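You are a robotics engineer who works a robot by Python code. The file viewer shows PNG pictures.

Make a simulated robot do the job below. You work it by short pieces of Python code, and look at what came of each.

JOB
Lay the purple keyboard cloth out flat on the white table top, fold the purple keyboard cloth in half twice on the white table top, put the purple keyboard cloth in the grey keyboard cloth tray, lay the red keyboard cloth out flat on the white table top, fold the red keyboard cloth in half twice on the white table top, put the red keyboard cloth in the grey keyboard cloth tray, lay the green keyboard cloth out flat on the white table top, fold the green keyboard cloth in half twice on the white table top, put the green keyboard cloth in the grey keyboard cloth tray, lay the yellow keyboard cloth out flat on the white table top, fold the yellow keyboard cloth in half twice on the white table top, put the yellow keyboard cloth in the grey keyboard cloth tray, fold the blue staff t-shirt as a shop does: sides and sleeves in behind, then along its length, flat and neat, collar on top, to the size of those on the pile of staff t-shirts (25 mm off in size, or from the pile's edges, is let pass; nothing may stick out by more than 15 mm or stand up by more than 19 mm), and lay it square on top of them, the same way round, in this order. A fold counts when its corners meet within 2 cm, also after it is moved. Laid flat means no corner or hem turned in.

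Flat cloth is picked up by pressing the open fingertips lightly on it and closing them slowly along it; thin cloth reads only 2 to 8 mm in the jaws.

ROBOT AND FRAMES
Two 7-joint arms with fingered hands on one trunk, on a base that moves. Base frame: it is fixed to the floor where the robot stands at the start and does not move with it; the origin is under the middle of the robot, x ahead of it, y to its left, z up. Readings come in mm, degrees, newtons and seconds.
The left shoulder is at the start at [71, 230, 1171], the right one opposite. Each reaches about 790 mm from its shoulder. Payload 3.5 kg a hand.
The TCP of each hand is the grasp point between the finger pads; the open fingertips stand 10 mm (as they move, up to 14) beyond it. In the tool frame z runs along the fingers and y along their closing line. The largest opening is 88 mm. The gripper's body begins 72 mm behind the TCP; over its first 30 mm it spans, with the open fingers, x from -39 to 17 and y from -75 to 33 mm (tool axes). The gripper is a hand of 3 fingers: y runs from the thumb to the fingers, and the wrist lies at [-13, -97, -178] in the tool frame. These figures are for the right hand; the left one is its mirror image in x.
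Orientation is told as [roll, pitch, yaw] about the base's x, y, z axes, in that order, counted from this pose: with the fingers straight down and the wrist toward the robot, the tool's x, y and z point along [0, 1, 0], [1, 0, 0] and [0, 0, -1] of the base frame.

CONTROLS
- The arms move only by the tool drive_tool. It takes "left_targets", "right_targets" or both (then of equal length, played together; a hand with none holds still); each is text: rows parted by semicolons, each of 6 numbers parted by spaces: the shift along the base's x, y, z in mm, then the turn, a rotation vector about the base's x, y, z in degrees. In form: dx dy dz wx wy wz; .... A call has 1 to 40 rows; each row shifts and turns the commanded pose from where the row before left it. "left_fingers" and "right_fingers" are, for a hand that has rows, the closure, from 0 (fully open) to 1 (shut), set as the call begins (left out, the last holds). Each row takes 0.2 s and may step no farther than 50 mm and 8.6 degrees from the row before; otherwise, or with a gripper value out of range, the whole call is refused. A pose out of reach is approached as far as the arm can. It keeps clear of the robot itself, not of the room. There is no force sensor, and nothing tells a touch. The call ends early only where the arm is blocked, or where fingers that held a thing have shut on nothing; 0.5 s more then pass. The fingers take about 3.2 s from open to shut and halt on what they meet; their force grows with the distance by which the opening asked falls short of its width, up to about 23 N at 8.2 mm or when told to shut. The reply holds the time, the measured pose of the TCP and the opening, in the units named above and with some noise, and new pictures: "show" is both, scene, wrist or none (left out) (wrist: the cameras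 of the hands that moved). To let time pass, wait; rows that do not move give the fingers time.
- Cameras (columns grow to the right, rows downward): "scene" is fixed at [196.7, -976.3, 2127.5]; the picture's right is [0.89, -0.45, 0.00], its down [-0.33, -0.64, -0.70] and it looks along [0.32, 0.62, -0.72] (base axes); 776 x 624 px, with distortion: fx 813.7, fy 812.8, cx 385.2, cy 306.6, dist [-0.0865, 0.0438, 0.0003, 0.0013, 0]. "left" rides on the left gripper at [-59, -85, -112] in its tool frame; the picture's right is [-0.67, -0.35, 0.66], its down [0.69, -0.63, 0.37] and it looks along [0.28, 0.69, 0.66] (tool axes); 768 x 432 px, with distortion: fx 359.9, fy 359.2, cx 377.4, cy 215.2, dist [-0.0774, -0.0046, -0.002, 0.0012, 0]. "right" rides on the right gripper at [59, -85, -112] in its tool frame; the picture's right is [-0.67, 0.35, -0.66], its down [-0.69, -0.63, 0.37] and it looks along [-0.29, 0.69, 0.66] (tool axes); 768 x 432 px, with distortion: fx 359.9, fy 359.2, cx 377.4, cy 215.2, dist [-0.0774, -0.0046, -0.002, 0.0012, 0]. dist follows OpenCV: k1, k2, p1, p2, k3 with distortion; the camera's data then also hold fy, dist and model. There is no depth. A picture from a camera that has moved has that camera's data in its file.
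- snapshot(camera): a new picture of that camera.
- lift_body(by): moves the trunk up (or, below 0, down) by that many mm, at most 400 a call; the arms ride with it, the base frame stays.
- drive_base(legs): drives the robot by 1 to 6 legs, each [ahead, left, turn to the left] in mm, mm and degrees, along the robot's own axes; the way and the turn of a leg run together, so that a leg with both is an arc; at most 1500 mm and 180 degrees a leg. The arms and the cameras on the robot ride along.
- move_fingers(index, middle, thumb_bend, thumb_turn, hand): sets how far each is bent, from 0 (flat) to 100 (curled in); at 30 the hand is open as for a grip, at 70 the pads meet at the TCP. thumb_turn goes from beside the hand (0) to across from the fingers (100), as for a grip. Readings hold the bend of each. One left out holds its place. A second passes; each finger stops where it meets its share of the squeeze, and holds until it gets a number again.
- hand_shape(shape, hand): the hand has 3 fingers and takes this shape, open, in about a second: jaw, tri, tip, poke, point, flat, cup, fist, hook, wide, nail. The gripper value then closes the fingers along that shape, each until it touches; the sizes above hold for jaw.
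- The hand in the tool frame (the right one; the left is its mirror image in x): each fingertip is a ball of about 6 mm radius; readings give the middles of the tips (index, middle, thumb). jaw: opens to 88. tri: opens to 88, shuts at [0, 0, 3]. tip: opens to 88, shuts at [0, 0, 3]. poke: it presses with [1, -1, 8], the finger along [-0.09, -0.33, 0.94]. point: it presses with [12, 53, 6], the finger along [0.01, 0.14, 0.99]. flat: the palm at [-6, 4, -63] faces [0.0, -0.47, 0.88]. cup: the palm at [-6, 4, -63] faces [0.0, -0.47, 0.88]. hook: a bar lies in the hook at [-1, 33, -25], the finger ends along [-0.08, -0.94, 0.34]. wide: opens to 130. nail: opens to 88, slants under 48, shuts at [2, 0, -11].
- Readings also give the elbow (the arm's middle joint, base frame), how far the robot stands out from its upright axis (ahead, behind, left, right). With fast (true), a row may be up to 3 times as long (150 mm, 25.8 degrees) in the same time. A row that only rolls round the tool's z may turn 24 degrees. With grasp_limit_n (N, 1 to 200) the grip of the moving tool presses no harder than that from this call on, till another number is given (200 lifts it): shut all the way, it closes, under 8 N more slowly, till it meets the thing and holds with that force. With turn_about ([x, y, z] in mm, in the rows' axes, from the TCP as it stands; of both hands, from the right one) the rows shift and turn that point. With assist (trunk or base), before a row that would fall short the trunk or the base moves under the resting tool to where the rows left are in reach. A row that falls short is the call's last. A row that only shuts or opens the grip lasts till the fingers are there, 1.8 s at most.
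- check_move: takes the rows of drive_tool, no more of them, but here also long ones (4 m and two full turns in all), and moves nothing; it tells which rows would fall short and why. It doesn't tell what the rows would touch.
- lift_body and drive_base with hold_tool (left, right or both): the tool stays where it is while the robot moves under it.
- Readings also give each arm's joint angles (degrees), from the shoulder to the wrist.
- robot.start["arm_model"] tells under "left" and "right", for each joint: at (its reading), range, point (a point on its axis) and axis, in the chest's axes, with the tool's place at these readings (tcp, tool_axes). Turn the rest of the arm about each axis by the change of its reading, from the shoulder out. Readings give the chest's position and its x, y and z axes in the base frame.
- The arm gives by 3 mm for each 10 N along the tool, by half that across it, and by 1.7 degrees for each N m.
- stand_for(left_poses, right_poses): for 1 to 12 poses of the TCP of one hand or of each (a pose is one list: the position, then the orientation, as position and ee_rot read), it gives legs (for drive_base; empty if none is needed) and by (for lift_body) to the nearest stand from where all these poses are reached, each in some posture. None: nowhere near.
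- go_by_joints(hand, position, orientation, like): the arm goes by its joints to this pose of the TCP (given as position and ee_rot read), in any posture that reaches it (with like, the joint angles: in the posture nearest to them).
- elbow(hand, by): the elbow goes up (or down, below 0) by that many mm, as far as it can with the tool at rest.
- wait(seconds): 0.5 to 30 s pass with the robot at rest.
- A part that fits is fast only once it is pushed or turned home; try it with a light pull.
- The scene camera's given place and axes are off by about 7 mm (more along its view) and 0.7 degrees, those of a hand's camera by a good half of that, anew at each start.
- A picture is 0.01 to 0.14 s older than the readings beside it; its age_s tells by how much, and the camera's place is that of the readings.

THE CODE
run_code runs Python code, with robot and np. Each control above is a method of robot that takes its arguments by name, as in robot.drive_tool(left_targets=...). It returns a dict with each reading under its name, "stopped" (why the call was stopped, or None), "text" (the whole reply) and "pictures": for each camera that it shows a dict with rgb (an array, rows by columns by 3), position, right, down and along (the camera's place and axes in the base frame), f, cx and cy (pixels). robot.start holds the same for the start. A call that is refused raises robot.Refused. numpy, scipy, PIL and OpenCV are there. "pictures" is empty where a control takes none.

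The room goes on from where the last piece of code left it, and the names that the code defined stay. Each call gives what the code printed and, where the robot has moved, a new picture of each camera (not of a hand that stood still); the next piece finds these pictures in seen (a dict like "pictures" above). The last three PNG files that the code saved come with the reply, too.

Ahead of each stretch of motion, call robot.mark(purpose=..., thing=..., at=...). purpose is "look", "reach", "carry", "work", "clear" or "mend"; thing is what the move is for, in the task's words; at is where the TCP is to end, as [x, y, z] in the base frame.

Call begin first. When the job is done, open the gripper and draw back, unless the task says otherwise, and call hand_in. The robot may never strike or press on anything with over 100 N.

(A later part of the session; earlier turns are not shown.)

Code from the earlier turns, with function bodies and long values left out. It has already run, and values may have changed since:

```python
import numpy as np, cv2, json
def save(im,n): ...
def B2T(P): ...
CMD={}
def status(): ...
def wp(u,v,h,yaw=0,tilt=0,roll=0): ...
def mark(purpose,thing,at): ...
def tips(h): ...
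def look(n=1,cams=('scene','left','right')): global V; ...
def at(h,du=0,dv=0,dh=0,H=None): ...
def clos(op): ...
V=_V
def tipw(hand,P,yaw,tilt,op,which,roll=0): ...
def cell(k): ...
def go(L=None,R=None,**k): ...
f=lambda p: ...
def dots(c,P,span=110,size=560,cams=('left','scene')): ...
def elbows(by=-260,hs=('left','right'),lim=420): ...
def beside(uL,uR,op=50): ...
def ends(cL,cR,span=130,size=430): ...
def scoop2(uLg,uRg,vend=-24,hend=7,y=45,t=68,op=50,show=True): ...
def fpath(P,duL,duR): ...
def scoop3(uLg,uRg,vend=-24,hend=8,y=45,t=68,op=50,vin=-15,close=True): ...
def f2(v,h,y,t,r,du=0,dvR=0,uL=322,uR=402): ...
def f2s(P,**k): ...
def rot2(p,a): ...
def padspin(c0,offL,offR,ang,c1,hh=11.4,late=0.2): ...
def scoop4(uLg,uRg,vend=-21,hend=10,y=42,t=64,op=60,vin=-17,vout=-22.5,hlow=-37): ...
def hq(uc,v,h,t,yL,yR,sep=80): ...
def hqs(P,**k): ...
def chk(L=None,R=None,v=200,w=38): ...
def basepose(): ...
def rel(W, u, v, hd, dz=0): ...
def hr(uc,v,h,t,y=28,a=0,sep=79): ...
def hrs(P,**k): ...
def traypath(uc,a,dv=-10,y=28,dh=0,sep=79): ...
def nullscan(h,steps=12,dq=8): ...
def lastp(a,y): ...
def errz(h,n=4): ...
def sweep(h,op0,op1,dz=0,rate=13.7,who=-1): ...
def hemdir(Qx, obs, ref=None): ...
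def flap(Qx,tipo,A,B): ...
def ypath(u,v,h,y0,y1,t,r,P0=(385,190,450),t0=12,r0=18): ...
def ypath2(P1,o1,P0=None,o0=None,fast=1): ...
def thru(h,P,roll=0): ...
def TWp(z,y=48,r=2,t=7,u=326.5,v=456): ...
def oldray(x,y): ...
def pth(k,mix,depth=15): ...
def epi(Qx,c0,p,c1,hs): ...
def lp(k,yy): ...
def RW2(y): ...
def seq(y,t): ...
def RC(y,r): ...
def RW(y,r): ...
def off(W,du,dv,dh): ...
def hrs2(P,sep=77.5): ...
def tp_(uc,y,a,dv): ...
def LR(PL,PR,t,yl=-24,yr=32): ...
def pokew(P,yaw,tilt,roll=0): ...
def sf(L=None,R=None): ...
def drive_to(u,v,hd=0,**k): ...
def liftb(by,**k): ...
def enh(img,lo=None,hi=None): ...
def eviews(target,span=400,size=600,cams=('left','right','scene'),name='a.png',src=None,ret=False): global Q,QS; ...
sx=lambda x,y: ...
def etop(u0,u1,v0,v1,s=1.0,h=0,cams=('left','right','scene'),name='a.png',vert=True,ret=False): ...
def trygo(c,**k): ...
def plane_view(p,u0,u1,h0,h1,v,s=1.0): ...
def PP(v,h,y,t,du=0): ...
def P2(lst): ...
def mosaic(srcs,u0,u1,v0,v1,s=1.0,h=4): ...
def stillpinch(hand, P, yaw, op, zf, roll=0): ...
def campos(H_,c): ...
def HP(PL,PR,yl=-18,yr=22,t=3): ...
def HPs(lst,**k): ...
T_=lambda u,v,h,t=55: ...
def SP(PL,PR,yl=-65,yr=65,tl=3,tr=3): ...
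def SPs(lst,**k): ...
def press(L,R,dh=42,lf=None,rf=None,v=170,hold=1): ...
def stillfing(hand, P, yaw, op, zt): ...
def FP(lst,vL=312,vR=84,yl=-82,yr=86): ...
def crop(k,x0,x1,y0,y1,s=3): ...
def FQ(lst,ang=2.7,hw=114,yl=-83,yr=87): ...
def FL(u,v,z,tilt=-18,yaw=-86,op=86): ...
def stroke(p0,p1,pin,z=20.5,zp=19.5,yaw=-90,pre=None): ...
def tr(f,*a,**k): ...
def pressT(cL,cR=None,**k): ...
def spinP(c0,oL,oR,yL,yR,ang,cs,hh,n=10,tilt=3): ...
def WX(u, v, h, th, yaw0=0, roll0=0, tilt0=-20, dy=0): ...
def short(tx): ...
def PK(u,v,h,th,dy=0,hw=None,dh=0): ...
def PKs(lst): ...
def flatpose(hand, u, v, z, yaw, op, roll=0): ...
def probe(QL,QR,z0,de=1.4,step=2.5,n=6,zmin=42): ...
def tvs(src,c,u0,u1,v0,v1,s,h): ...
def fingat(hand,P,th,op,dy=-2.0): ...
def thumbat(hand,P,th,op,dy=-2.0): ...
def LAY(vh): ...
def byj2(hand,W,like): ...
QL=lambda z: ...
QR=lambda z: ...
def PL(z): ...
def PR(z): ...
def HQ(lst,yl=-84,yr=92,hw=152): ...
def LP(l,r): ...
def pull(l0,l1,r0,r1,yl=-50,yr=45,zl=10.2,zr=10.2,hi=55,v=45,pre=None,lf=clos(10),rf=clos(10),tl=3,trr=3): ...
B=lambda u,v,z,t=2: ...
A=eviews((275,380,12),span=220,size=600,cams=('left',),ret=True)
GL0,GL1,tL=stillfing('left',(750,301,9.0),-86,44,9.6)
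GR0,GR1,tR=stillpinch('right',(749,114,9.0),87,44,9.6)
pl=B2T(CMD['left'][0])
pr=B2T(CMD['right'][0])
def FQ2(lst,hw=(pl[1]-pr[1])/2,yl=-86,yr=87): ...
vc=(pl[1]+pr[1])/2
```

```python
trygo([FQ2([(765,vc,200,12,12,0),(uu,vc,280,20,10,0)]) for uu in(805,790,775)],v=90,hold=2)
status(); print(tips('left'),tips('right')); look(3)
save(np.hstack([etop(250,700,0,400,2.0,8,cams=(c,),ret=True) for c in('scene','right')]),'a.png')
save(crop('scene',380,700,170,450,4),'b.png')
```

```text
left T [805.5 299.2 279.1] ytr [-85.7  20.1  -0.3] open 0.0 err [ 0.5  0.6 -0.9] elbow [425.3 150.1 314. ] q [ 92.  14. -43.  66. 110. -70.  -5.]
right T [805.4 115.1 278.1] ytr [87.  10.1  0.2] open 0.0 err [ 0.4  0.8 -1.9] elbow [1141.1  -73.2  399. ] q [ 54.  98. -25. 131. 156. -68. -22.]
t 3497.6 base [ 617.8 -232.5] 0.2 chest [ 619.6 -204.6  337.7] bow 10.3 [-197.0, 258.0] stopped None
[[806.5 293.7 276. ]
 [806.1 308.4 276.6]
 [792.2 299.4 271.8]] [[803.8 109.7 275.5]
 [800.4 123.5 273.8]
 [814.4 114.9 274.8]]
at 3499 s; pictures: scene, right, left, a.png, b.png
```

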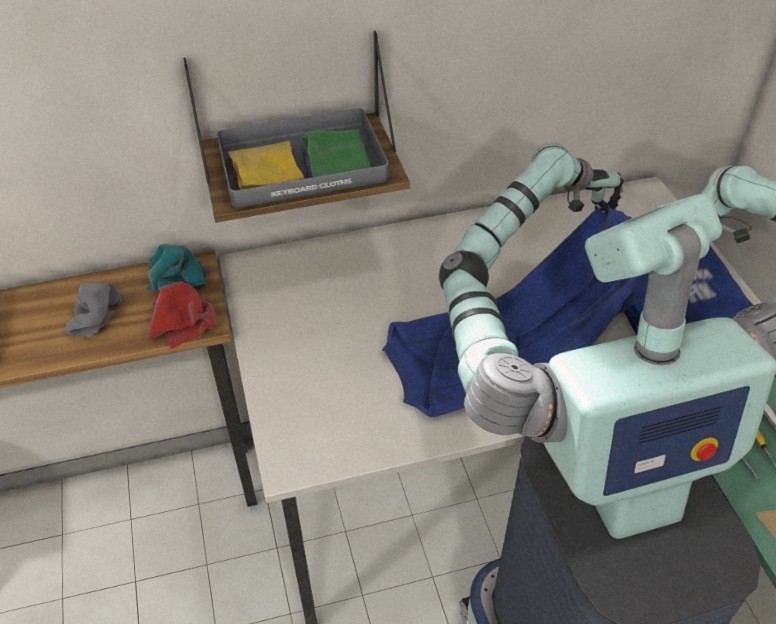

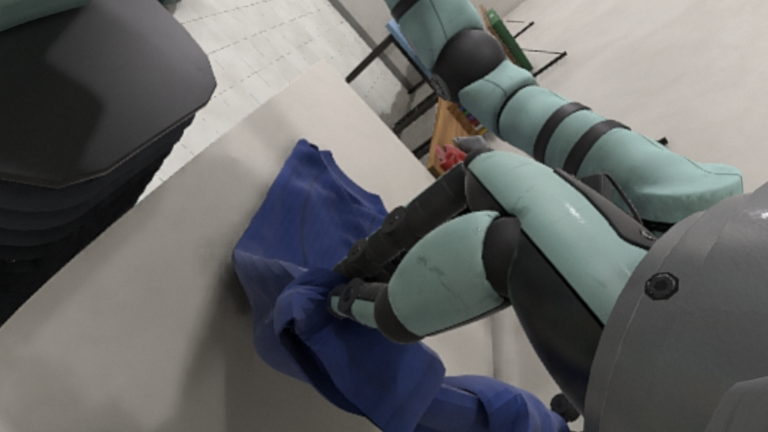

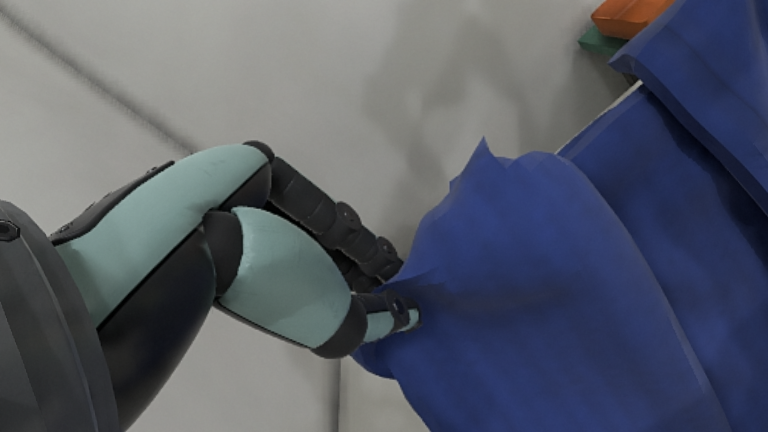

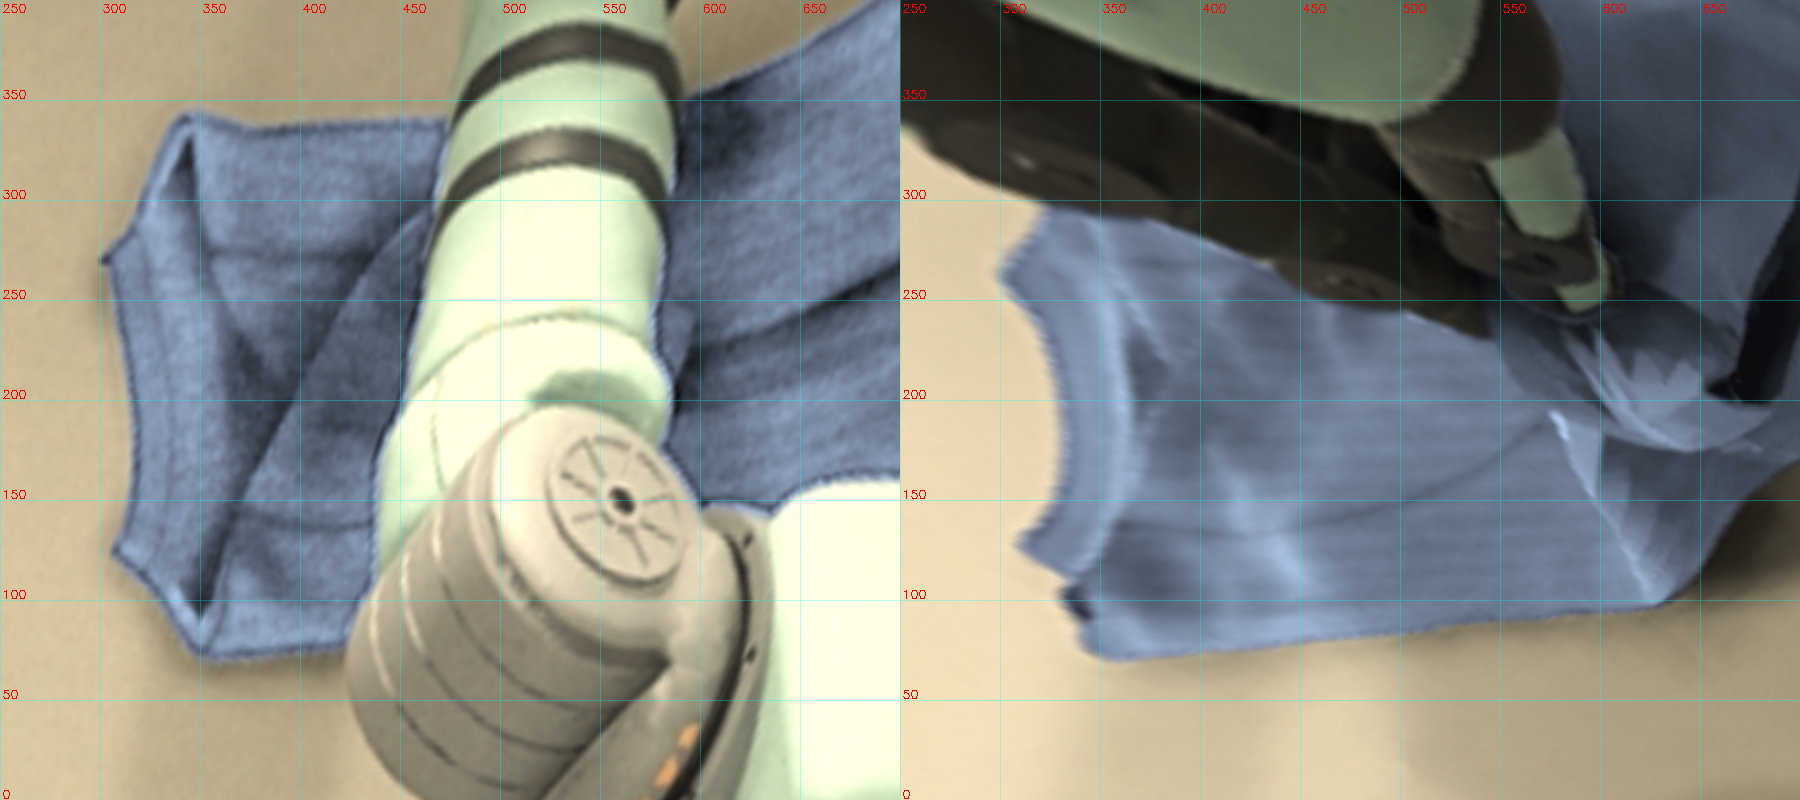

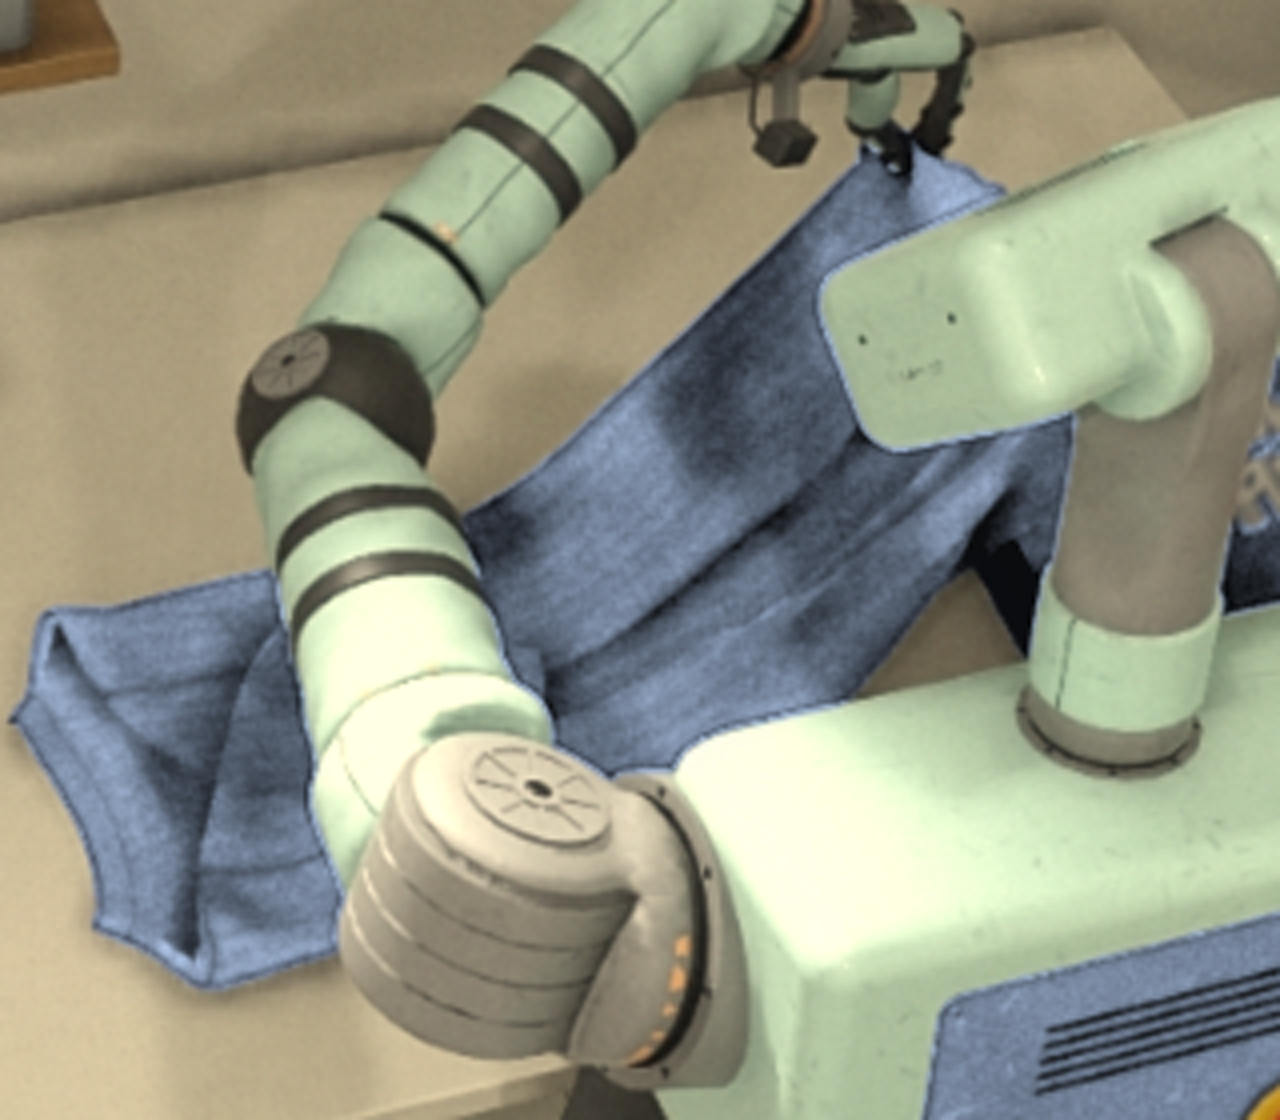

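```python
lay=[(720,213,270,20,3,1.5),(630,217,245,21,-5,3),(540,213,190,24,-12,4),(470,209,125,28,-18,4.5),(425,206,72,32,-24,4.5),(403,205,38,35,-26,4.5)]
P=FQ2(lay); ok,n,tx=chk(P[0],P[1],120,30); print(ok,short(tx))
if ok: tr(go,L=P[0],R=P[1],v=[130,130,130,110,80,50],w=30,hold=2)
else:
    st=(528,-232,0); ok,n,tx=chk([rel(w,*st) for w in P[0][1:]],[rel(w,*st) for w in P[1][1:]],150,30); print(ok,short(tx)); assert ok
    trygo([FQ2([(720,216,252,20,-2,2.5)])],v=120); drive_to(*st)
    tr(go,L=P[0][2:],R=P[1][2:],v=[130,110,80,50],w=30,hold=2)
status(); print(tips('left'),tips('right')); look(3)
save(np.hstack([etop(250,700,0,400,1.33,14,cams=(c,),ret=True) for c in('scene','left','right')]),'a.png')
```

```text
True every row is in reach
left T [395.9 297.3  37.4] ytr [-81.4  35.   -0.3] open 0.0 err [ 0.1  0.5 -0.6] elbow [196.2  -5.  148. ] q [ 36.  44. -16.  71. 144. -88. -58.]
right T [410.7 114.2  36.8] ytr [ 91.4 -26.    0. ] open 0.0 err [ 0.5  1.  -1.2] elbow [699.6 113.5 314. ] q [101.  -5. -87.  68. 110. -76.  24.]
t 3505.7 base [ 617.8 -232.5] 0.2 chest [ 615.7 -205.2  339. ] bow 10.2 [-197.0, 258.0] stopped None
[[397.9 292.1  34.5]
 [396.7 306.6  34.4]
 [384.8 297.   26.9]] [[411.4 108.7  33.9]
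 [408.6 123.6  32.2]
 [419.8 114.3  39.7]]
at 3507 s; pictures: scene, right, left, a.png
```

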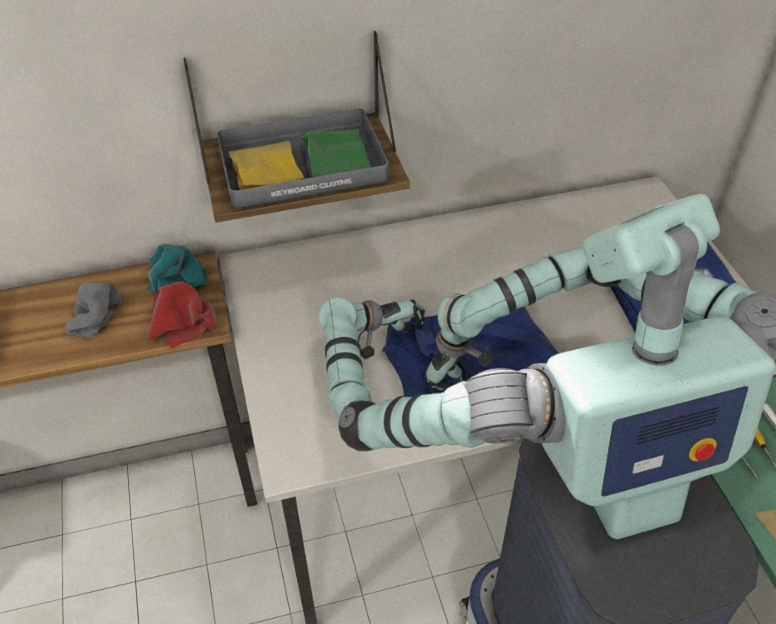

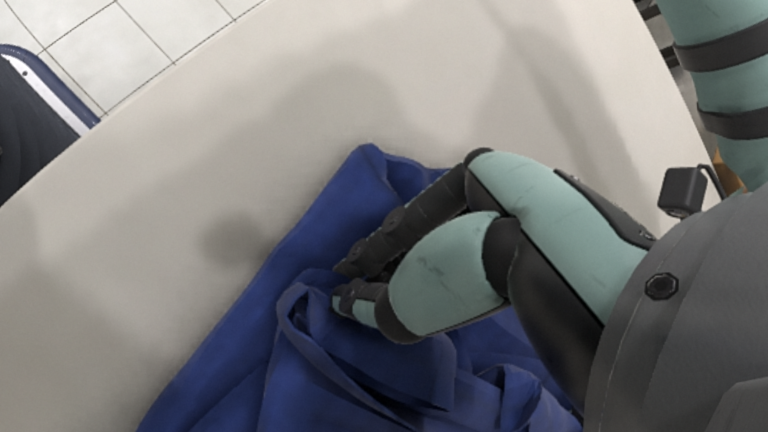

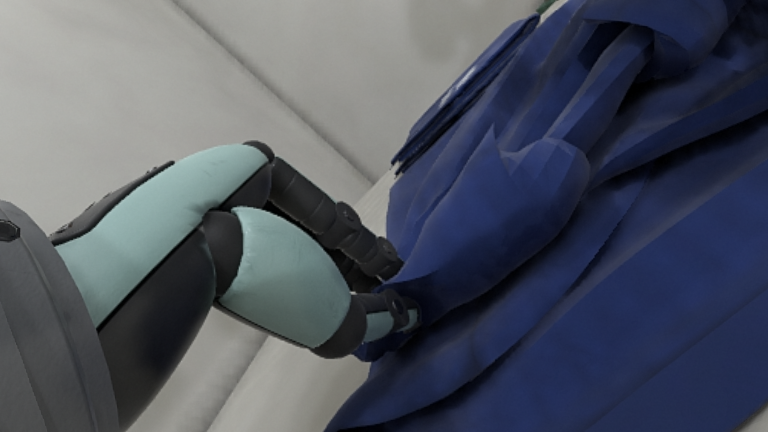

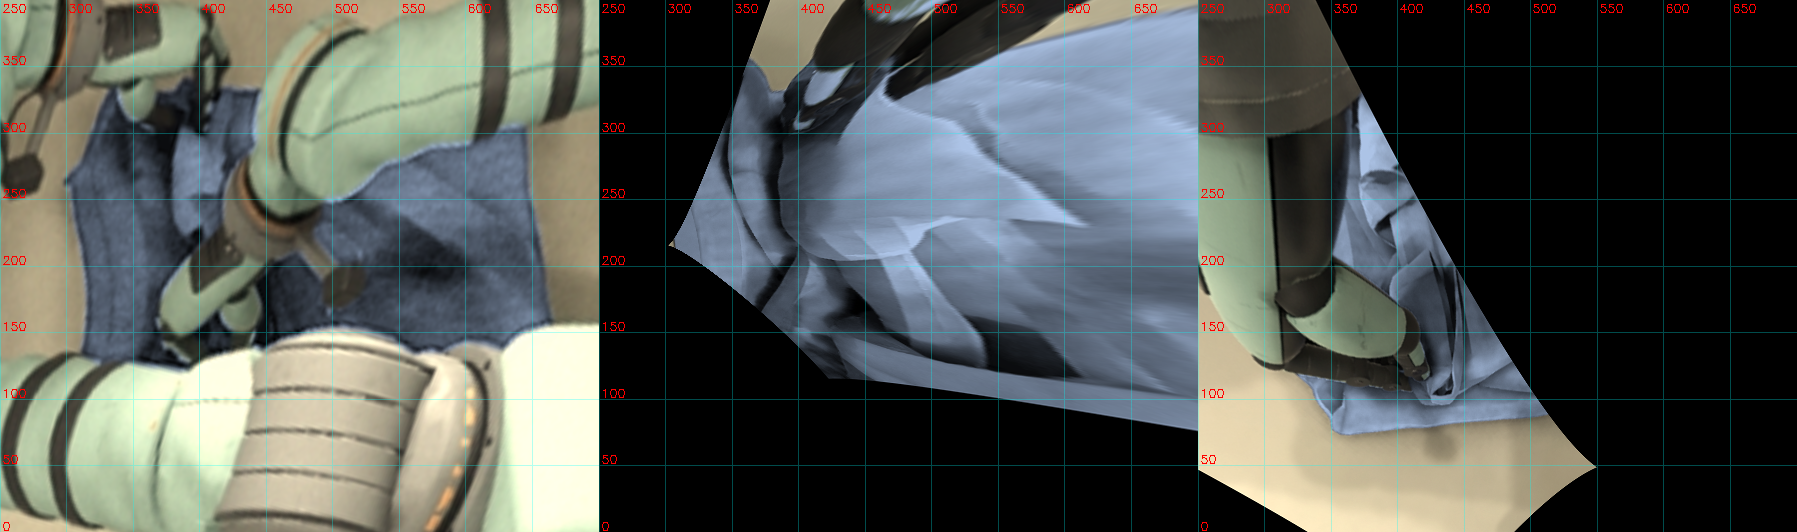

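```python
tr(go,L=wp(384,299,34,-82,28,0),R=wp(381,110,34,90,-20,0),v=30,hold=1)
mark('clear','blue staff t-shirt',(330,110,100))
tr(go,L=wp(380,299,28,-83,4,0),R=wp(378,110,28,89,-2,0),lf=clos(40),rf=clos(40),v=7,w=18,ease=False,hold=2)
print(tips('left'),tips('right'))
tr(trygo,[([wp(345,297,26,-83,t,0),wp(uu,295,27,-83,t,0),wp(uu-8,295,60,-80,t,0)],[wp(347,108,26,y,2,0),wp(uu+6,106,27,y,2,0),wp(uu+2,110,60,y,2,0)]) for t,y,uu in((0,89,305),(4,80,310),(4,72,320))],v=[45,45,70])
mark('reach','blue staff t-shirt',(560,130,18))
tr(trygo,[([wp(285,270,130,-62,0,0),wp(285,200,200,-48,-6,0)],[wp(480,130,140,68,0,0),wp(uu,190,200,48,-6,0)]) for uu in(690,650)],v=180,hold=1)
status(); look(3); Vf=V
save(np.hstack([etop(250,700,20,400,2.0,16,cams=(c,),ret=True) for c in('left','right')]),'a.png')
```

```text
[[405.9 297.8  25.2]
 [404.4 311.4  26.5]
 [353.5 295.9  22.5]] [[352.9 105.7  23. ]
 [352.9 121.3  23.2]
 [406.2 110.4  25.2]]
left T [285.4 201.2 199.3] ytr [-48.2  -5.9  -0.2] open 39.9 err [ 0.4  1.2 -0.7] elbow [ 86.  -98.5 382. ] q [ 33.  98. -16. 117. 128. -71.   3.]
right T [690.1 191.2 199.2] ytr [48.3 -6.2  0.1] open 40.4 err [ 0.1  1.2 -0.8] elbow [1028.    76.8  458. ] q [112.  67. -92. 128.  98. -58.  59.]
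t 3520.3 base [ 617.8 -232.4] 0.2 chest [ 616.5 -205.   337.6] bow 10.3 [-197.0, 258.0] stopped None
at 3520 s; pictures: scene, right, left, a.png
```

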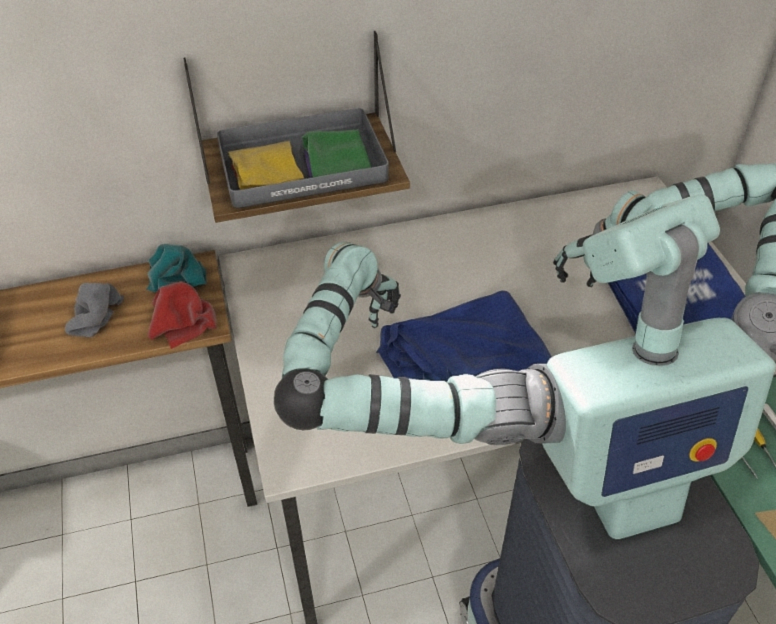

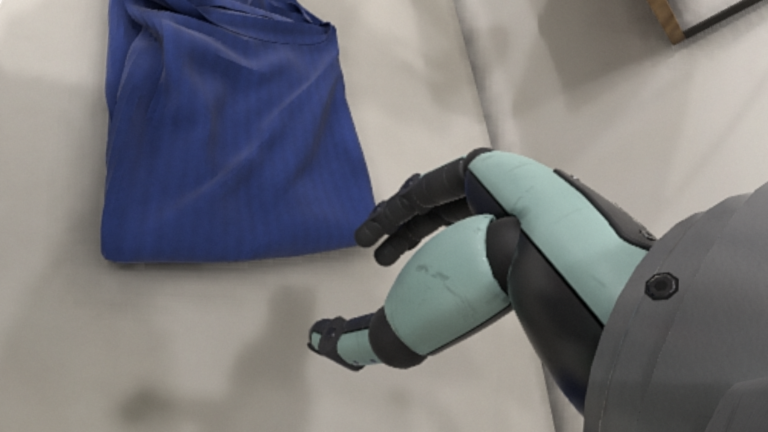

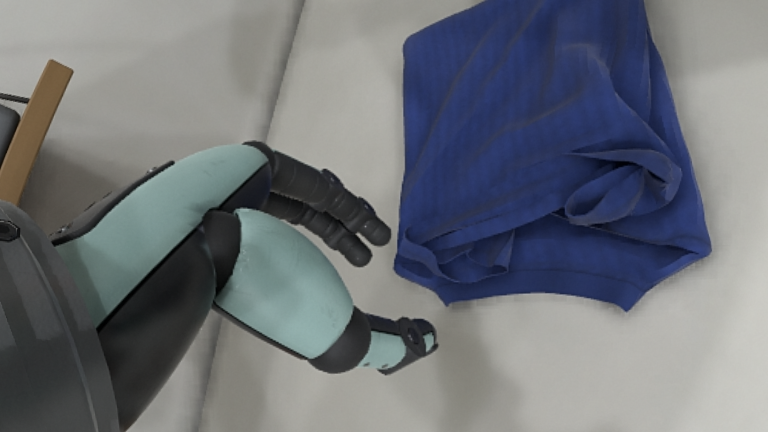

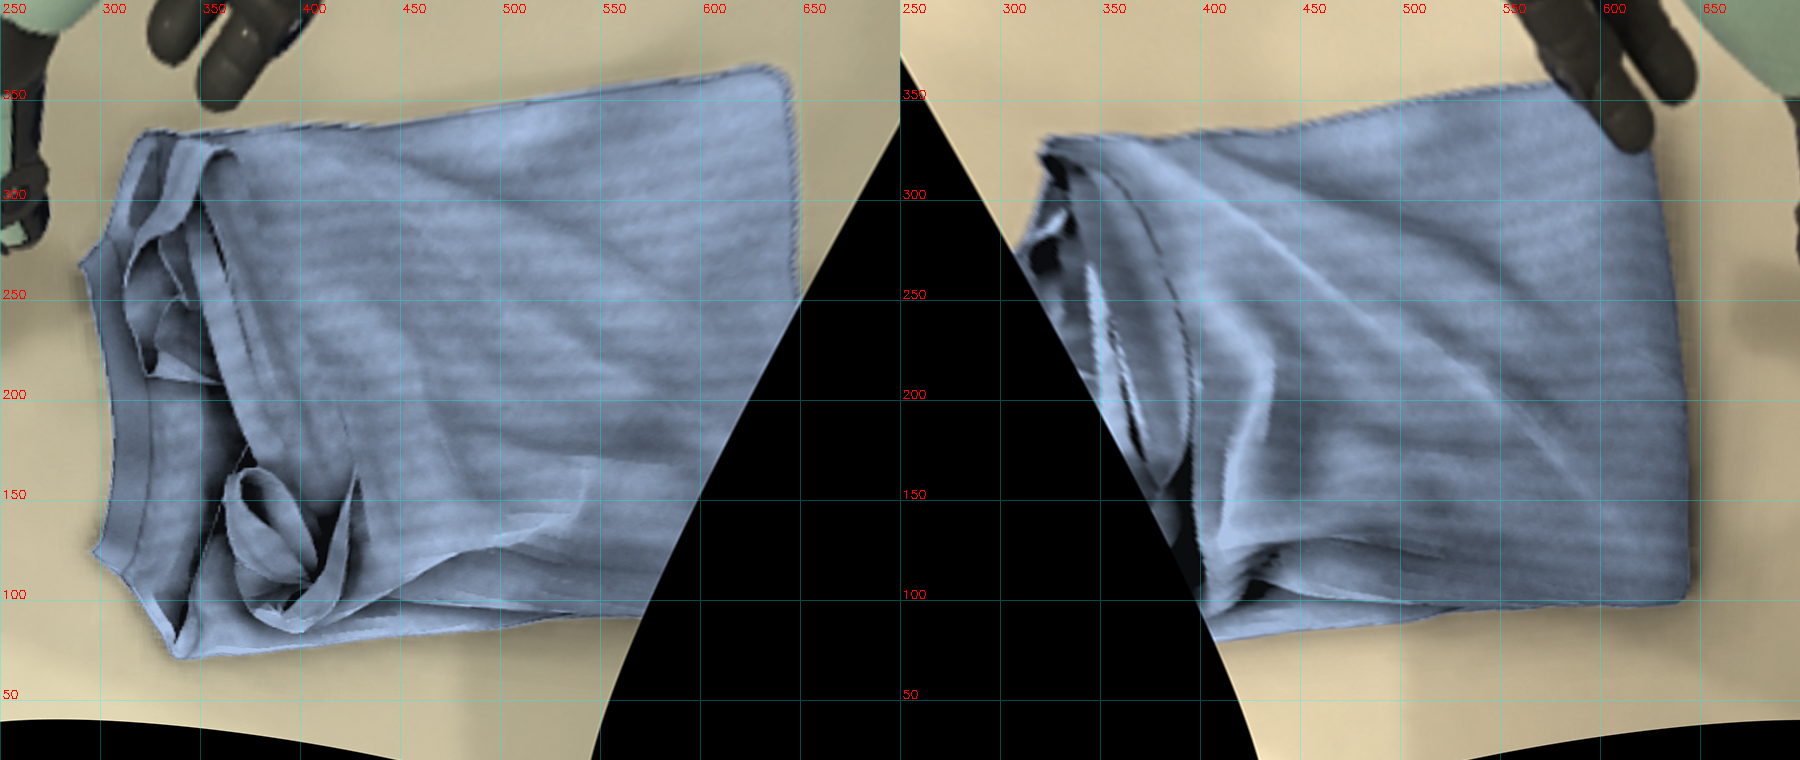

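```python
mark('work','blue staff t-shirt',(300,112,40))
pin=(575,190)
trygo([([FL(440,150,110,-12,yw+10),FL(455,122,55,-16,yw),FL(455,122,20.5,-18,yw)],[wp(610,190,100,62,0,0),wp(*pin,45,68,3,0),wp(*pin,17.5,68,3,0)]) for yw in(-86,-76)],lf=clos(86),rf=clos(14),v=[170,130,60],hold=1)
print(tips('left')[:,2],tips('right')[:,2],errz('left'),errz('right'))
tr(trygo,[([FL(400,115,21,-18,yw),FL(338,106,22,-18,yw)],None) for yw in(-86,-76)],v=55); print(tips('left')[:,2],errz('left'))
tr(trygo,[([FL(330,106,45,-18,yw),FL(325,130,95,-12,yw+12)],None) for yw in(-86,-76)],v=110)
tr(trygo,[([wp(285,190,170,-48,-6,0)],None),([wp(290,210,170,-48,-6,0)],None)],v=170,hold=1)
status(); look(3); Vf=V
save(np.hstack([etop(250,700,20,400,2.0,16,cams=('left',),ret=True),eviews((380,170,16),span=300,size=760,cams=('left',),ret=True)]),'a.png')
```

```text
[20.9 21.2 51.8] [14.3 13.1 14. ] [ 0.6 -0.6 -0.3] [ 0.7  0.9 -0.5]
[22.4 20.5 53. ] [ 0.4  0.5 -0.7]
left T [285.6 190.2 169.8] ytr [-48.   -5.7  -0.3] open 87.2 err [ 0.6  0.2 -0.2] elbow [  84.9 -107.9  387. ] q [ 27. 100. -18. 120. 124. -63.  -1.]
right T [575.5 190.9  17. ] ytr [68.   3.1  0.2] open 9.3 err [ 0.5  0.9 -0.5] elbow [945.9 137.3 299. ] q [ 85.  40. -93. 110.  58. -40.  51.]
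t 3531.3 base [ 617.8 -232.5] 0.2 chest [ 616.4 -205.8  339.2] bow 10.2 [-197.0, 258.0] stopped None
at 3533 s; pictures: scene, right, left, a.png
```

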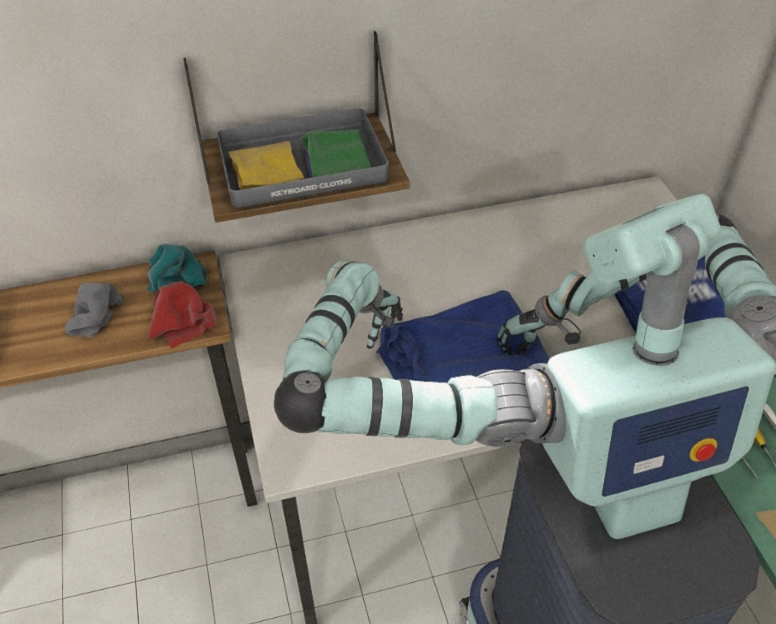

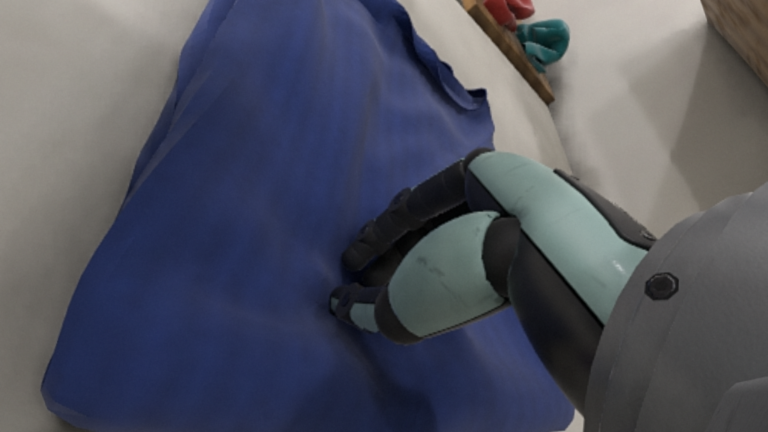

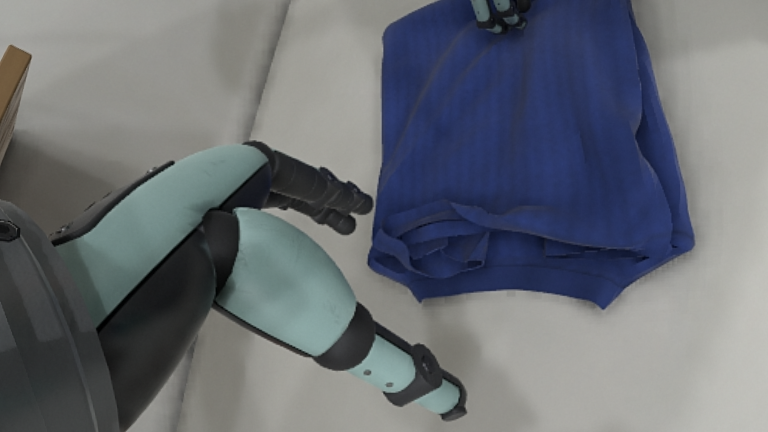

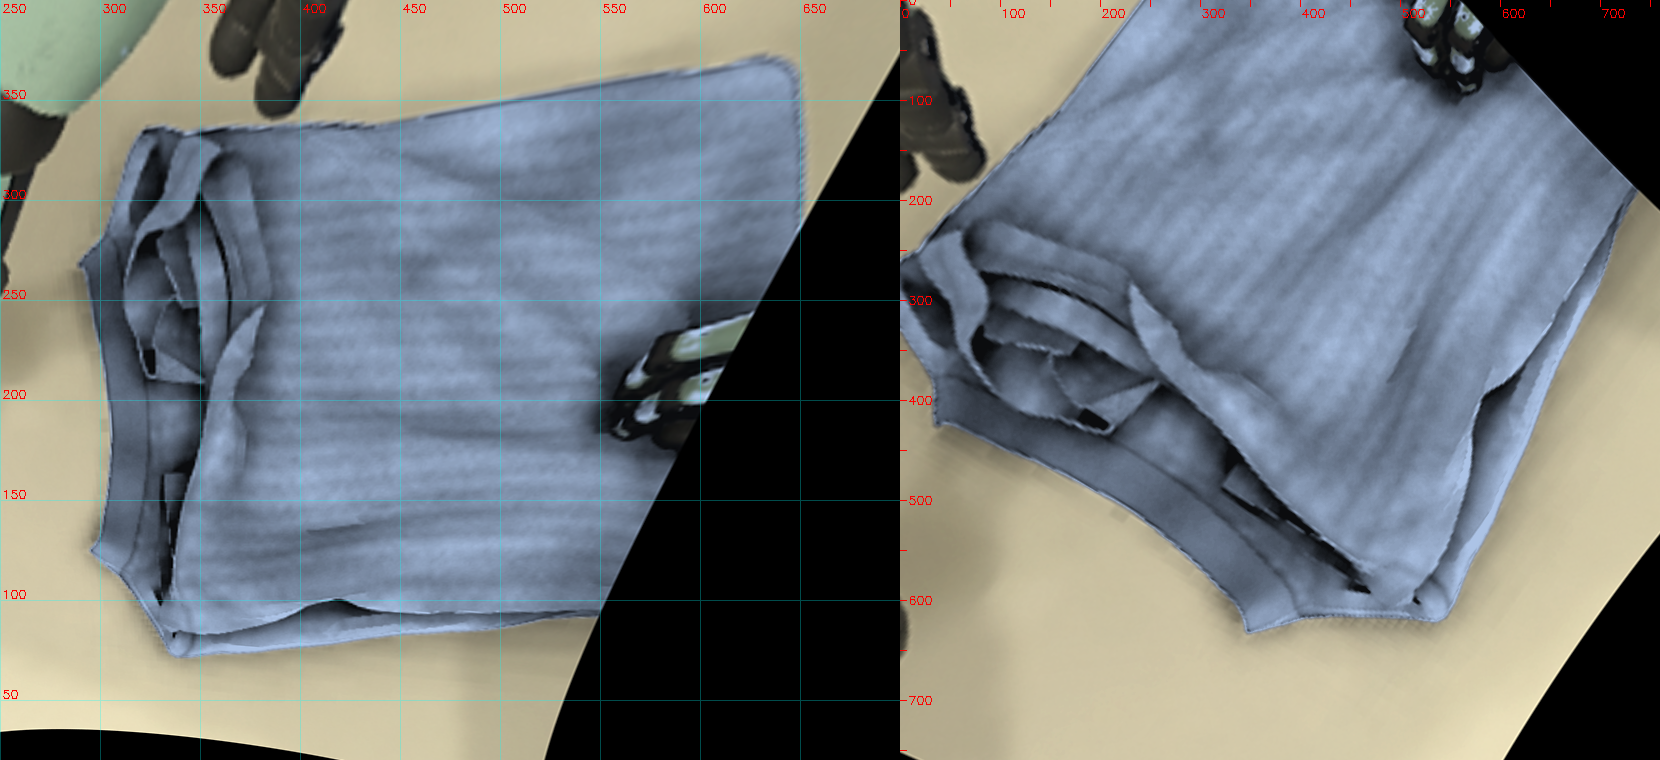

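```python
mark('work','blue staff t-shirt',(280,270,40))
trygo([([FL(400,262,90,-14,yw+8),FL(412,272,45,-18,yw),FL(412,272,20,-18,yw)],[wp(575,190,15.2,68,3,0)]) for yw in(-86,-76)],v=[170,110,50],hold=1)
print(tips('left')[:,2],tips('right')[:,2],errz('left'),errz('right'))
tr(trygo,[([FL(368,271,21,-18,yw),FL(318,268,22.5,-18,yw)],None) for yw in(-86,-76)],v=50); print(tips('left')[:,2],errz('left'))
tr(trygo,[([FL(312,268,48,-18,yw),FL(318,255,100,-12,yw+10)],[at('right',H=25),at('right',H=70)]) for yw in(-86,-76)],v=100)
mark('reach','blue staff t-shirt',(540,150,18))
tr(trygo,[([wp(285,210,170,-52,-6,0)],[wp(uu,200,175,48,-6,0)]) for uu in(680,650)],lf=clos(22),rf=clos(22),v=170,hold=1)
status(); look(3); Vf=V
save(np.hstack([etop(250,700,20,400,2.0,16,cams=(c,),ret=True) for c in('left','right')]),'a.png')
save(np.hstack([eviews((350,200,16),span=300,size=760,cams=('left',),ret=True),eviews((500,220,16),span=400,size=760,cams=('right',),ret=True)]),'b.png')
```

```text
Traceback (most recent call last):
  File "code908", line 2, in <module>
    trygo([([FL(400,262,90,-14,yw+8),FL(412,272,45,-18,yw),FL(412,272,20,-18,yw)],[wp(575,190,15.2,68,3,0)]) for yw in(-86,-76)],v=[170,110,50],hold=1)
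    ~~~~~^^^^^^^^^^^^^^^^^^^^^^^^^^^^^^^^^^^^^^^^^^^^^^^^^^^^^^^^^^^^^^^^^^^^^^^^^^^^^^^^^^^^^^^^^^^^^^^^^^^^^^^^^^^^^^^^^^^^^^^^^^^^^^^^^^^^^^^^^^^^^^
  File "code781", line 3, in trygo
    ok,n,tx=chk(L,R,k.get('v',200),k.get('w',38))
            ~~~^^^^^^^^^^^^^^^^^^^^^^^^^^^^^^^^^^
  File "code600", line 6, in chk
    rows=mkrows(W,v,w,True,True,0,0)
  File "code7", line 21, in mkrows
    P=PchipInterpolator(s,Ps[h])(ss) if smooth and n>1 else np.stack([np.interp(ss,s,Ps[h][:,k]) for k in range(3)],1)
      ~~~~~~~~~~~~~~~~~^^^^^^^^^
ValueError: The length of `y` along `axis`=0 doesn't match the length of `x`
at 3533 s; pictures: none, as the robot has not moved
```

```python
_trygo0=trygo
def trygo(c,**k):
    cc=[]
    for L,R in c:
        if L is not None and R is not None and len(L)!=len(R):
            n=max(len(L),len(R)); L=L+[L[-1]]*(n-len(L)); R=R+[R[-1]]*(n-len(R))
        cc.append((L,R))
    return _trygo0(cc,**k)
trygo([([FL(400,262,90,-14,yw+8),FL(412,272,45,-18,yw),FL(412,272,20,-18,yw)],[wp(575,190,h,68,3,0) for h in(16.5,15.8,15.2)]) for yw in(-86,-76)],v=[170,110,50],hold=1)
print(tips('left')[:,2],tips('right')[:,2],errz('left'),errz('right'))
tr(trygo,[([FL(368,271,21,-18,yw),FL(318,268,22.5,-18,yw)],None) for yw in(-86,-76)],v=50); print(tips('left')[:,2],errz('left'))
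tr(trygo,[([FL(312,268,48,-18,yw),FL(318,255,100,-12,yw+10)],[at('right',H=25),at('right',H=70)]) for yw in(-86,-76)],v=100)
mark('reach','blue staff t-shirt',(540,150,18))
tr(trygo,[([wp(285,210,170,-52,-6,0)],[wp(uu,200,175,48,-6,0)]) for uu in(680,650)],lf=clos(22),rf=clos(22),v=170,hold=1)
status(); look(3); Vf=V
save(np.hstack([etop(250,700,20,400,2.0,16,cams=(c,),ret=True) for c in('left','right')]),'a.png')
save(np.hstack([eviews((350,200,16),span=300,size=760,cams=('left',),ret=True),eviews((500,220,16),span=400,size=760,cams=('right',),ret=True)]),'b.png')
```

```text
[20.7 18.8 50.9] [13.9 13.8 12.9] [ 0.3 -0.2 -0.6] [0.5 1.  0.8]
[23.7 21.8 53.9] [ 0.   0.5 -0.1]
left T [285.3 210.7 169.7] ytr [-52.1  -5.9  -0.4] open 20.7 err [ 0.3  0.7 -0.3] elbow [ 85.3 -85.4 357. ] q [ 35.  93. -21. 114. 126. -72.  -2.]
right T [680.6 201.1 173.7] ytr [48.3 -6.2  0.3] open 20.7 err [ 0.6  1.1 -1.3] elbow [1015.9   90.7  446. ] q [110.  64. -94. 126.  92. -56.  61.]
t 3543.9 base [ 617.8 -232.4] 0.2 chest [ 616.7 -205.3  338.7] bow 10.2 [-197.0, 258.0] stopped None
at 3544 s; pictures: scene, right, left, a.png, b.png
```

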